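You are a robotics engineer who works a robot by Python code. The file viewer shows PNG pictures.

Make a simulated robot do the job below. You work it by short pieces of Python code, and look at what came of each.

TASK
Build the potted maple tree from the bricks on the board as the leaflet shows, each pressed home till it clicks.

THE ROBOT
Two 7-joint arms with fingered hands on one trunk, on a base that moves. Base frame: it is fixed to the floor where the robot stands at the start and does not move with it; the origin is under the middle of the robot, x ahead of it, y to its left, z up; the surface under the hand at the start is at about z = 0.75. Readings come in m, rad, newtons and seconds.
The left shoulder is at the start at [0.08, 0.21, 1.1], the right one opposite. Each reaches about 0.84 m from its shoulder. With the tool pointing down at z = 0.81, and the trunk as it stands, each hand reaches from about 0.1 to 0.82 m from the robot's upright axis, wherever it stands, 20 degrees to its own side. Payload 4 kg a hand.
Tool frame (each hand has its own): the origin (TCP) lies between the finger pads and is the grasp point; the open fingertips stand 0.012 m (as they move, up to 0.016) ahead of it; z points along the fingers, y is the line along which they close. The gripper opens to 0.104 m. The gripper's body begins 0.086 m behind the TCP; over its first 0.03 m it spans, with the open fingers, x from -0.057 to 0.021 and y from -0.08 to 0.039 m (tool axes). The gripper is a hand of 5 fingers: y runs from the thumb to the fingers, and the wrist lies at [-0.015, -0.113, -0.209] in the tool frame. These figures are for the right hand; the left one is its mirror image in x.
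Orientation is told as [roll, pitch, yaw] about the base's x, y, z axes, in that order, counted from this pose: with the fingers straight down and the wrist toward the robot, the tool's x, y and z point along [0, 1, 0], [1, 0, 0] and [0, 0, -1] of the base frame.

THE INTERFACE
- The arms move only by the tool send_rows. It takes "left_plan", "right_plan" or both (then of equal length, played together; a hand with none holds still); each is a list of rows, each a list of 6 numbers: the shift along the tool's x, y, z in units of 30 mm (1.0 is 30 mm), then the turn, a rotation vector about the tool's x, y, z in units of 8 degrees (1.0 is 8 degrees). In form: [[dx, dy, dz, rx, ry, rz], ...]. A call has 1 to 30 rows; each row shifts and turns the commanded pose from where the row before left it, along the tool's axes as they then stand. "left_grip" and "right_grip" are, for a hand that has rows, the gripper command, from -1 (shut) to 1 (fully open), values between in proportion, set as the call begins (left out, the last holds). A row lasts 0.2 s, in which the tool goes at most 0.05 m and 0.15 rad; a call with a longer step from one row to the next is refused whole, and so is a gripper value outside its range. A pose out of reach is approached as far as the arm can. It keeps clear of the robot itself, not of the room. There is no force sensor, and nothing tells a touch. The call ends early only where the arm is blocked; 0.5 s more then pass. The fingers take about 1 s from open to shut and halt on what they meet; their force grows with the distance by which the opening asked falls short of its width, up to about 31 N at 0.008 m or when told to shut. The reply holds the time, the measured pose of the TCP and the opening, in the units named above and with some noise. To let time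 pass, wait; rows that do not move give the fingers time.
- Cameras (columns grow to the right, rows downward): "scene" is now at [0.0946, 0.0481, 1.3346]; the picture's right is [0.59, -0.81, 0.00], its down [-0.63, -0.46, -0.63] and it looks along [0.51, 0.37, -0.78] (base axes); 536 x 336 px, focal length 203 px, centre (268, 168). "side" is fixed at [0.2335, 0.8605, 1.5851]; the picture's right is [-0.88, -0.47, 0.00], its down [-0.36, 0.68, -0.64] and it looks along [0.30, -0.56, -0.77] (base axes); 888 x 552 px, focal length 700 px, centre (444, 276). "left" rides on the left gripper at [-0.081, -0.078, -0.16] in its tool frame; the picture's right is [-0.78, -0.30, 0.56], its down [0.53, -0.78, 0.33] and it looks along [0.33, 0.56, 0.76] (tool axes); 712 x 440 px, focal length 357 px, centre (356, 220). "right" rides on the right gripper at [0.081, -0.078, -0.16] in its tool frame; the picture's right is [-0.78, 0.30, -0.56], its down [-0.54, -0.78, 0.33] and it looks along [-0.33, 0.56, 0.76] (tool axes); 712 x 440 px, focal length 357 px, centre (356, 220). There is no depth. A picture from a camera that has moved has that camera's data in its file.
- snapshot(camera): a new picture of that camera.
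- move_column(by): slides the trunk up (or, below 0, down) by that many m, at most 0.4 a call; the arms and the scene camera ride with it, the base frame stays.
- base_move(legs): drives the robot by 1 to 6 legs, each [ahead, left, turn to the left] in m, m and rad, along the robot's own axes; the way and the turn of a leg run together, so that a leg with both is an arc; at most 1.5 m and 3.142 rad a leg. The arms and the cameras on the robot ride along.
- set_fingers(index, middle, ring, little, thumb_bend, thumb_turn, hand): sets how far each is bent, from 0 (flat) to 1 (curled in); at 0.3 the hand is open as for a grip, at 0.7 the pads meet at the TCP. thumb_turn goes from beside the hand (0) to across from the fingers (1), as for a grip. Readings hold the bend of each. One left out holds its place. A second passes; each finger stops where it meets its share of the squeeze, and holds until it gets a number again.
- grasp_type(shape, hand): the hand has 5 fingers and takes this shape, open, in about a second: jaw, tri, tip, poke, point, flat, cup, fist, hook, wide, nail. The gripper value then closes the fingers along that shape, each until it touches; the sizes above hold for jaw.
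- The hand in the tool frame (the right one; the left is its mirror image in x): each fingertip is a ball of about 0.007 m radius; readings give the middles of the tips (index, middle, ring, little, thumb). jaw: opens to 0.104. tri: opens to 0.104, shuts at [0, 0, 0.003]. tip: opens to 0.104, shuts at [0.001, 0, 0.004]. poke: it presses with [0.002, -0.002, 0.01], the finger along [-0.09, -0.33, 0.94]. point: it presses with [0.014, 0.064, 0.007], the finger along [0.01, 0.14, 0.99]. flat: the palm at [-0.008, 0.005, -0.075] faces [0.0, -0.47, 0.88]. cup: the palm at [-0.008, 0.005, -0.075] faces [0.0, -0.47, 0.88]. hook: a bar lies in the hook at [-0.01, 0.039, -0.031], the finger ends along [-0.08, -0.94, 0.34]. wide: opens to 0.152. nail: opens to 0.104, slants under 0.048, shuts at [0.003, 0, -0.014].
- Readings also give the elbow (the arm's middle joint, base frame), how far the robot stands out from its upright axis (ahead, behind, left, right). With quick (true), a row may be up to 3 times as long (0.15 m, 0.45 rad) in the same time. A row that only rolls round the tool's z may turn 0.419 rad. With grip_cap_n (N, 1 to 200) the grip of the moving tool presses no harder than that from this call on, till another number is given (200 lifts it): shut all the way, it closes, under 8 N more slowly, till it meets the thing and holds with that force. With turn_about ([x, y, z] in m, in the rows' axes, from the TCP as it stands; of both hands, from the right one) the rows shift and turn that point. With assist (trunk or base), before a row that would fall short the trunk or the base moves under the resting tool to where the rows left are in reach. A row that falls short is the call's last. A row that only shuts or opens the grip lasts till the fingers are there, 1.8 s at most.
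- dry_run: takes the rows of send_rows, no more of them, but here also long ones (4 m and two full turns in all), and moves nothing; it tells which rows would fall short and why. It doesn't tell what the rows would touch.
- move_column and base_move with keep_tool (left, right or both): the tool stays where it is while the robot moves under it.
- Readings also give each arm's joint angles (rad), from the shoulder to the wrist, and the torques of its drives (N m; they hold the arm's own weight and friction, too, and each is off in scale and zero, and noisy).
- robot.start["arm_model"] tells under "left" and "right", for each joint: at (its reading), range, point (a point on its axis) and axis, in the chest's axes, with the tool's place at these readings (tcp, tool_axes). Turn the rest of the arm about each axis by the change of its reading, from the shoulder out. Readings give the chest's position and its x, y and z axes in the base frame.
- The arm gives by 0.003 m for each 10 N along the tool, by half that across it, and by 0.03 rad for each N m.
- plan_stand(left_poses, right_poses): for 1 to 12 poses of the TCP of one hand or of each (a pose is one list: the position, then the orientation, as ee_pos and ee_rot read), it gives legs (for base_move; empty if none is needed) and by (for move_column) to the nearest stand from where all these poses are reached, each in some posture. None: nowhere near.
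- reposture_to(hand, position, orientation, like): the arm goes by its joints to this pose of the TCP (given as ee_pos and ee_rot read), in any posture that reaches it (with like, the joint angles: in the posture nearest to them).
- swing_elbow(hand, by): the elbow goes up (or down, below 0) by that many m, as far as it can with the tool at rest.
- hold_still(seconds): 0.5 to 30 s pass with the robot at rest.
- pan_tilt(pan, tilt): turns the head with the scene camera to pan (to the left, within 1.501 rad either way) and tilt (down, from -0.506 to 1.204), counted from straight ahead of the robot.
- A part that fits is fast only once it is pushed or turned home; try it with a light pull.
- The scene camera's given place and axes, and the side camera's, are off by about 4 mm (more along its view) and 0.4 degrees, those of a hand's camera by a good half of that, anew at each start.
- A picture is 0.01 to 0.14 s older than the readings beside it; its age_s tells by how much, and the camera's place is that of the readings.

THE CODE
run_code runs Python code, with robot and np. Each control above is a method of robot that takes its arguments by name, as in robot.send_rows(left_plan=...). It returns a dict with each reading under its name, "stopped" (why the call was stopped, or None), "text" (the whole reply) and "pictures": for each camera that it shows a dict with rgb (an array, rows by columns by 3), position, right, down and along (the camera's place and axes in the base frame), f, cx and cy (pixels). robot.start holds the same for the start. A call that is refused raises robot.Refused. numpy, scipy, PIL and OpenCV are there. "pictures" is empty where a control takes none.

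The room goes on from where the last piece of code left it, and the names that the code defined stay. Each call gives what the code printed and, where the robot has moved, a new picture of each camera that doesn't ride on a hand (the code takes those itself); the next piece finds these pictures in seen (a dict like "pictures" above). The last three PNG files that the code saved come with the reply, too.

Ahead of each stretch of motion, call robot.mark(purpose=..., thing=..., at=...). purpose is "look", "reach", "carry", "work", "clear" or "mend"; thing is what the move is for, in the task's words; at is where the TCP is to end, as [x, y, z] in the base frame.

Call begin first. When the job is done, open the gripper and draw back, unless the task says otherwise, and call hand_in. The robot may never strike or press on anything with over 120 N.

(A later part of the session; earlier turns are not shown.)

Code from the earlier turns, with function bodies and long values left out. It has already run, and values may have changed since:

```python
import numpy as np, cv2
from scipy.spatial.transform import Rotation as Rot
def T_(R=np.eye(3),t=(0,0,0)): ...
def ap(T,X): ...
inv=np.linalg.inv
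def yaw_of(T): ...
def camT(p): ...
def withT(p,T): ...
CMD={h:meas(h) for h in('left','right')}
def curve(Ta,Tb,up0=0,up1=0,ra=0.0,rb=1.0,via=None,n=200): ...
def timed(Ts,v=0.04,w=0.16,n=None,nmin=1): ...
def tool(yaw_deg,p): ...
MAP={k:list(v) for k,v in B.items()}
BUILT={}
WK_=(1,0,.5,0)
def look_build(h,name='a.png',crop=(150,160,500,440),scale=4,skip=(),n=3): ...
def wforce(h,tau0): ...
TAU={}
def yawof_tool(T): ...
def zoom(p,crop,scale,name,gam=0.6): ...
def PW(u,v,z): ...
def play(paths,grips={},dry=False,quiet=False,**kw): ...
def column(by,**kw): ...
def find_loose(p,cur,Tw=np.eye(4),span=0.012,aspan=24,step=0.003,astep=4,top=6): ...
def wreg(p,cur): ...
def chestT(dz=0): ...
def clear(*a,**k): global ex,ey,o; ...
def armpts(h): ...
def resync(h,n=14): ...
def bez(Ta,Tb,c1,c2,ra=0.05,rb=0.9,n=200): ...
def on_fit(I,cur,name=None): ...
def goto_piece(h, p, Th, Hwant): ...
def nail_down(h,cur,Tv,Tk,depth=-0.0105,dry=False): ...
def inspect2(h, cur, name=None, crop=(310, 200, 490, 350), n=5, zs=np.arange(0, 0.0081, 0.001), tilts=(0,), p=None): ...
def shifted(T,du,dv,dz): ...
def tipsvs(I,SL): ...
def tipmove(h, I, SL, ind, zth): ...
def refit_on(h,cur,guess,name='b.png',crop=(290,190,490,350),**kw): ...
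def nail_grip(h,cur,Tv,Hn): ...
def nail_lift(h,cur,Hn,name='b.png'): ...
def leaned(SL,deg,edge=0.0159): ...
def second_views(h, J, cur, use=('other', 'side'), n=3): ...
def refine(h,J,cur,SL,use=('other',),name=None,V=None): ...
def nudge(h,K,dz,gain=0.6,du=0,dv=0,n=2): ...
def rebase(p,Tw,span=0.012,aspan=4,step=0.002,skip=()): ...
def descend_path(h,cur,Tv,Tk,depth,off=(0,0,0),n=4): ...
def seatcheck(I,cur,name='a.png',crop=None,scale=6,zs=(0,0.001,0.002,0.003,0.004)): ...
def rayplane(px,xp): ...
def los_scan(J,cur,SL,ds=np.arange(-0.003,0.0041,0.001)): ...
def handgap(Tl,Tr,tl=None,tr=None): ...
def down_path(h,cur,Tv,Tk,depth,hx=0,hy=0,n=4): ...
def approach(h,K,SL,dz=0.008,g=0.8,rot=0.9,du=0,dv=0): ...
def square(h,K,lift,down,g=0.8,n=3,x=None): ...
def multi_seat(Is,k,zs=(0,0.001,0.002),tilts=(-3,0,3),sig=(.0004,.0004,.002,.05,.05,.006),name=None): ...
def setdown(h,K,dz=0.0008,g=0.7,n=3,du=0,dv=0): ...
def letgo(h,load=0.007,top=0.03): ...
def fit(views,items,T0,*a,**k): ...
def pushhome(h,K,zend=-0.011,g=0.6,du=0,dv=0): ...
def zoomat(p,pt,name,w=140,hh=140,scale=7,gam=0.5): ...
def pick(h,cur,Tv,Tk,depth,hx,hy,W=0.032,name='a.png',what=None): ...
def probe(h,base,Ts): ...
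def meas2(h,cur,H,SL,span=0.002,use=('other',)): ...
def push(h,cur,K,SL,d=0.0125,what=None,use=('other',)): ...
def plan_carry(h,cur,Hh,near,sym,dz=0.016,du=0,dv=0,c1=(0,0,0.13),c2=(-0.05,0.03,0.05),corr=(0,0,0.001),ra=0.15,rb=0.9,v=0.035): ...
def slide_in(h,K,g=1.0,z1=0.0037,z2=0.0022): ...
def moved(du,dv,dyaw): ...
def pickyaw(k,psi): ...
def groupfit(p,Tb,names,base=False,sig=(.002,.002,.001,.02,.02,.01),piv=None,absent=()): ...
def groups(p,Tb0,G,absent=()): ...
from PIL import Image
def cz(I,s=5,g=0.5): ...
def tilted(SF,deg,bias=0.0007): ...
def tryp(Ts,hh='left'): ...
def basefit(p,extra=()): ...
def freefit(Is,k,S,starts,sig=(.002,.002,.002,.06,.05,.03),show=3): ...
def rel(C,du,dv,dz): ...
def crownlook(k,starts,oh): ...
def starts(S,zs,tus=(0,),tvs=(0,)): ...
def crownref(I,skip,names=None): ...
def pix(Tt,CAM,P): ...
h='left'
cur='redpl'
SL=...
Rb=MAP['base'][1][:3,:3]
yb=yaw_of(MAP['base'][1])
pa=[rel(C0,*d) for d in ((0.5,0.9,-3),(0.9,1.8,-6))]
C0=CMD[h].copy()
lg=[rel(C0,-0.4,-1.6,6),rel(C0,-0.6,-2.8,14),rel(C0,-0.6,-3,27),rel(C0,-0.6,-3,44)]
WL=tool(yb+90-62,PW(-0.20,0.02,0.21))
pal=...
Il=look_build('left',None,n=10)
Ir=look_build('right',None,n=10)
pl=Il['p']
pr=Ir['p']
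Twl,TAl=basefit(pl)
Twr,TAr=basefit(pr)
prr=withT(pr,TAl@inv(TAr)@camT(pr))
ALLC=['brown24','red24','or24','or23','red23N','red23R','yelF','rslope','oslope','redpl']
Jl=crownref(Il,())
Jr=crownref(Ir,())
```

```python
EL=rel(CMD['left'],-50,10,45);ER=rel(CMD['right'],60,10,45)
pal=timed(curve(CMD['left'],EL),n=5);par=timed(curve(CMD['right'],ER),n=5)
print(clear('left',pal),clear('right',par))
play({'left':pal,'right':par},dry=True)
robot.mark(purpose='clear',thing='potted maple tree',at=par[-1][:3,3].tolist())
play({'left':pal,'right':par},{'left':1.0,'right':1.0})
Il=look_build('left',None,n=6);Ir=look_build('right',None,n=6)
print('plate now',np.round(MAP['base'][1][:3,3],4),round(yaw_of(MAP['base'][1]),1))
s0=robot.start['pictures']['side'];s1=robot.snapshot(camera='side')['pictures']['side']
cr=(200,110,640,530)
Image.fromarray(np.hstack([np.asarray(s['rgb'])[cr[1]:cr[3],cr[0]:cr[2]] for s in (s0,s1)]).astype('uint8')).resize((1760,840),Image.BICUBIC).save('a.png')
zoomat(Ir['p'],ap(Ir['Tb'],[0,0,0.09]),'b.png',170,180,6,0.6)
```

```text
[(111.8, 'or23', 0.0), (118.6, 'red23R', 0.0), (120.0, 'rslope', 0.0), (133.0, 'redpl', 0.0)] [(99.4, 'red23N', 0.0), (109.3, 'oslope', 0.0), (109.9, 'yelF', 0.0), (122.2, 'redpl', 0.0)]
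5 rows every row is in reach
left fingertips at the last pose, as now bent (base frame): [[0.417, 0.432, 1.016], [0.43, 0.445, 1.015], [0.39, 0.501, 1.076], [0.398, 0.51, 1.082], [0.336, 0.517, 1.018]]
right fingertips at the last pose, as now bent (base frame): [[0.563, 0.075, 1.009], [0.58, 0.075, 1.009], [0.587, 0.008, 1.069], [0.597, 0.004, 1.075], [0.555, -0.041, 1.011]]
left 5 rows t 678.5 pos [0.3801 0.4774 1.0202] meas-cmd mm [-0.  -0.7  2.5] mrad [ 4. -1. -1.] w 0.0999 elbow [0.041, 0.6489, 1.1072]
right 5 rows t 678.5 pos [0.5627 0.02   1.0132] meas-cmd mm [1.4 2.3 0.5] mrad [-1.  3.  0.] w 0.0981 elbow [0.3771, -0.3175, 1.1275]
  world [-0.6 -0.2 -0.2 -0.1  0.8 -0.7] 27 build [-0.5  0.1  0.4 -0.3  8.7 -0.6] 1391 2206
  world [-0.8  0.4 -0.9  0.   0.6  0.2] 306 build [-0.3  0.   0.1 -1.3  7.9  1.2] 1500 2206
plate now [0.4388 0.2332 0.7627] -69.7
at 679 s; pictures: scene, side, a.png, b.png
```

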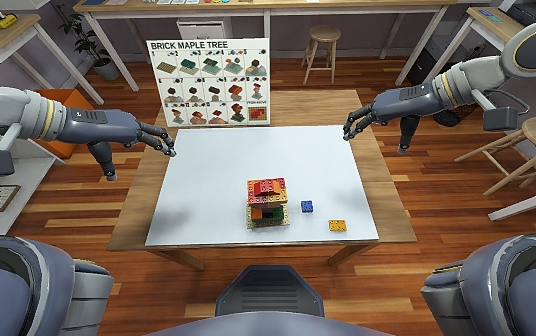

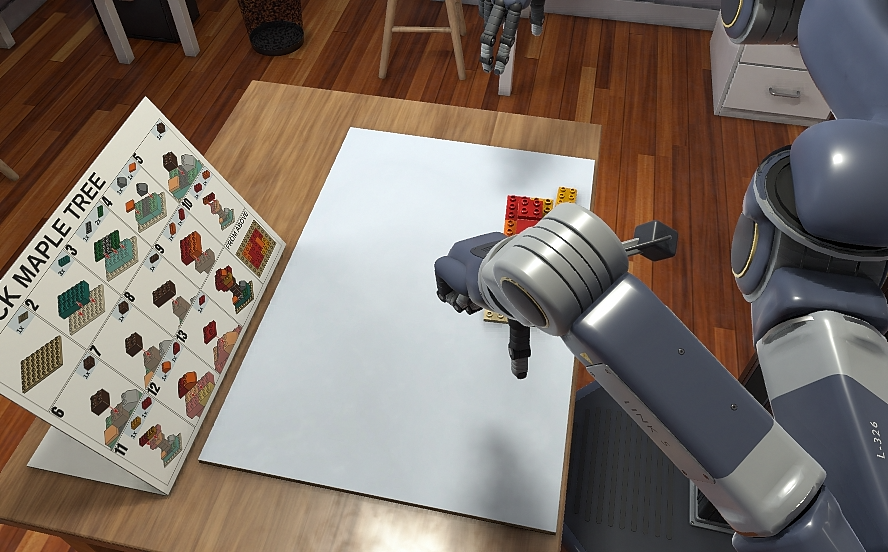

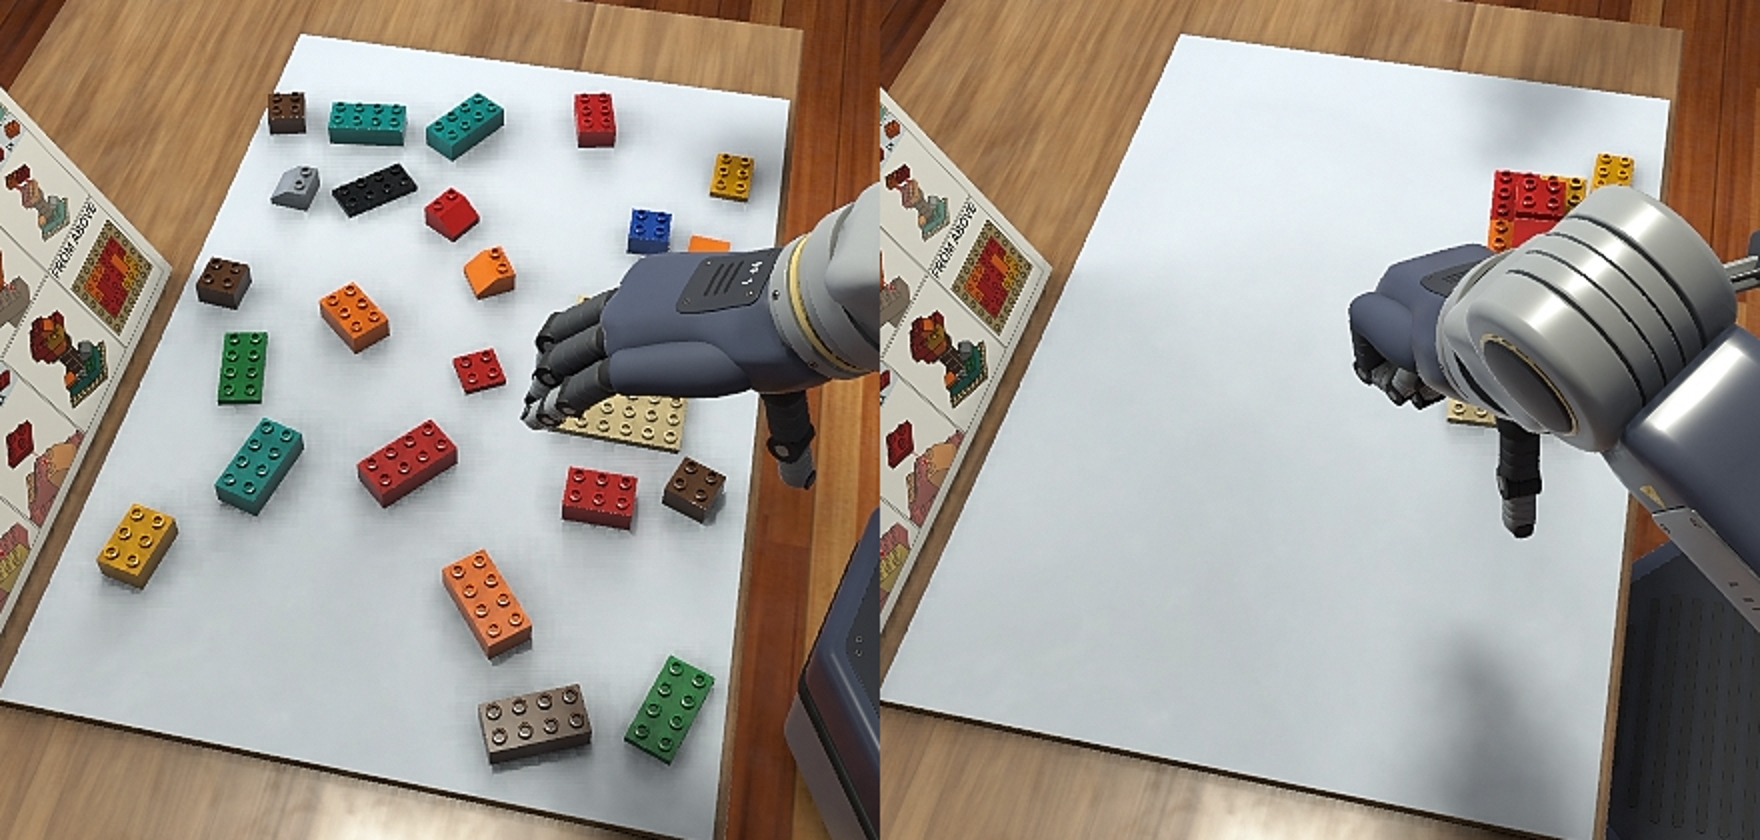

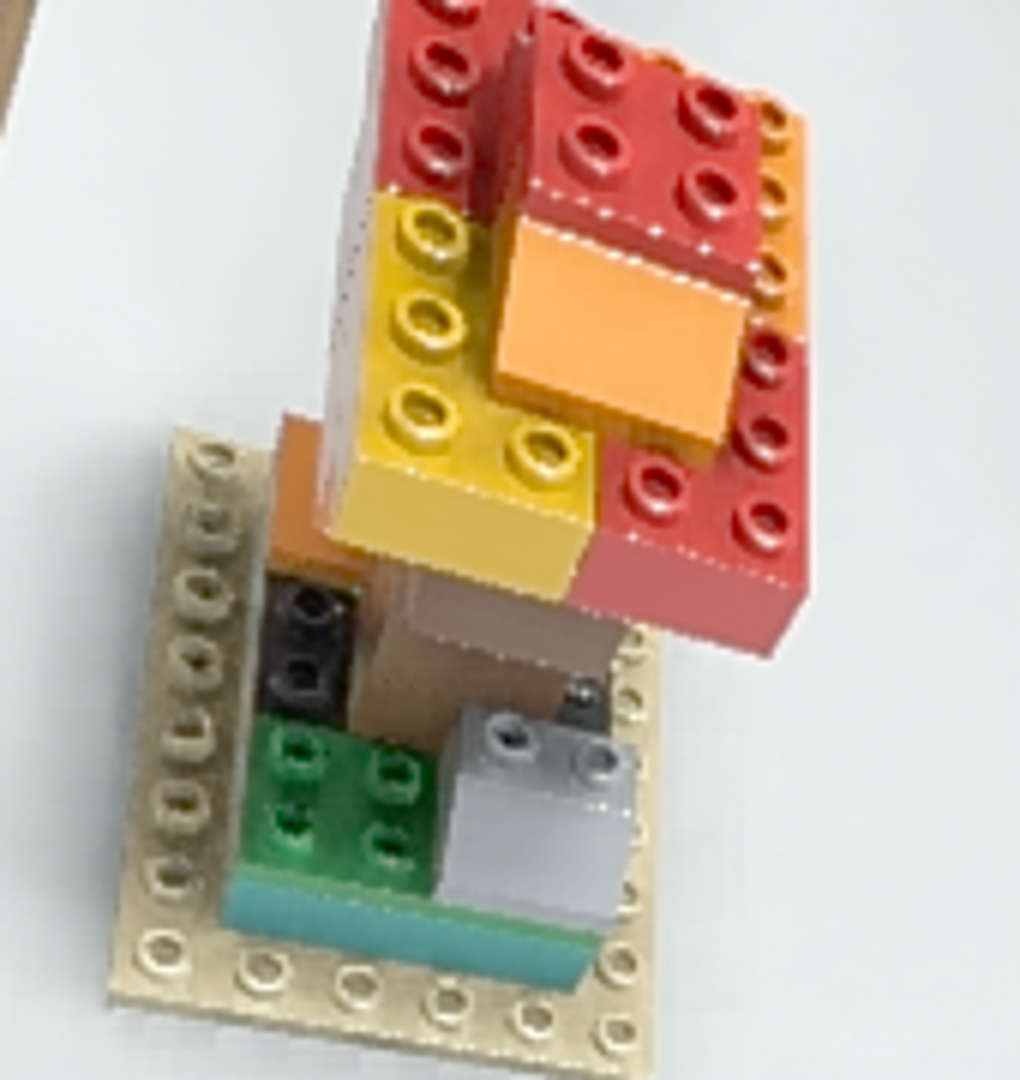

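Request:
hand_in()

```text
Handed in.
```

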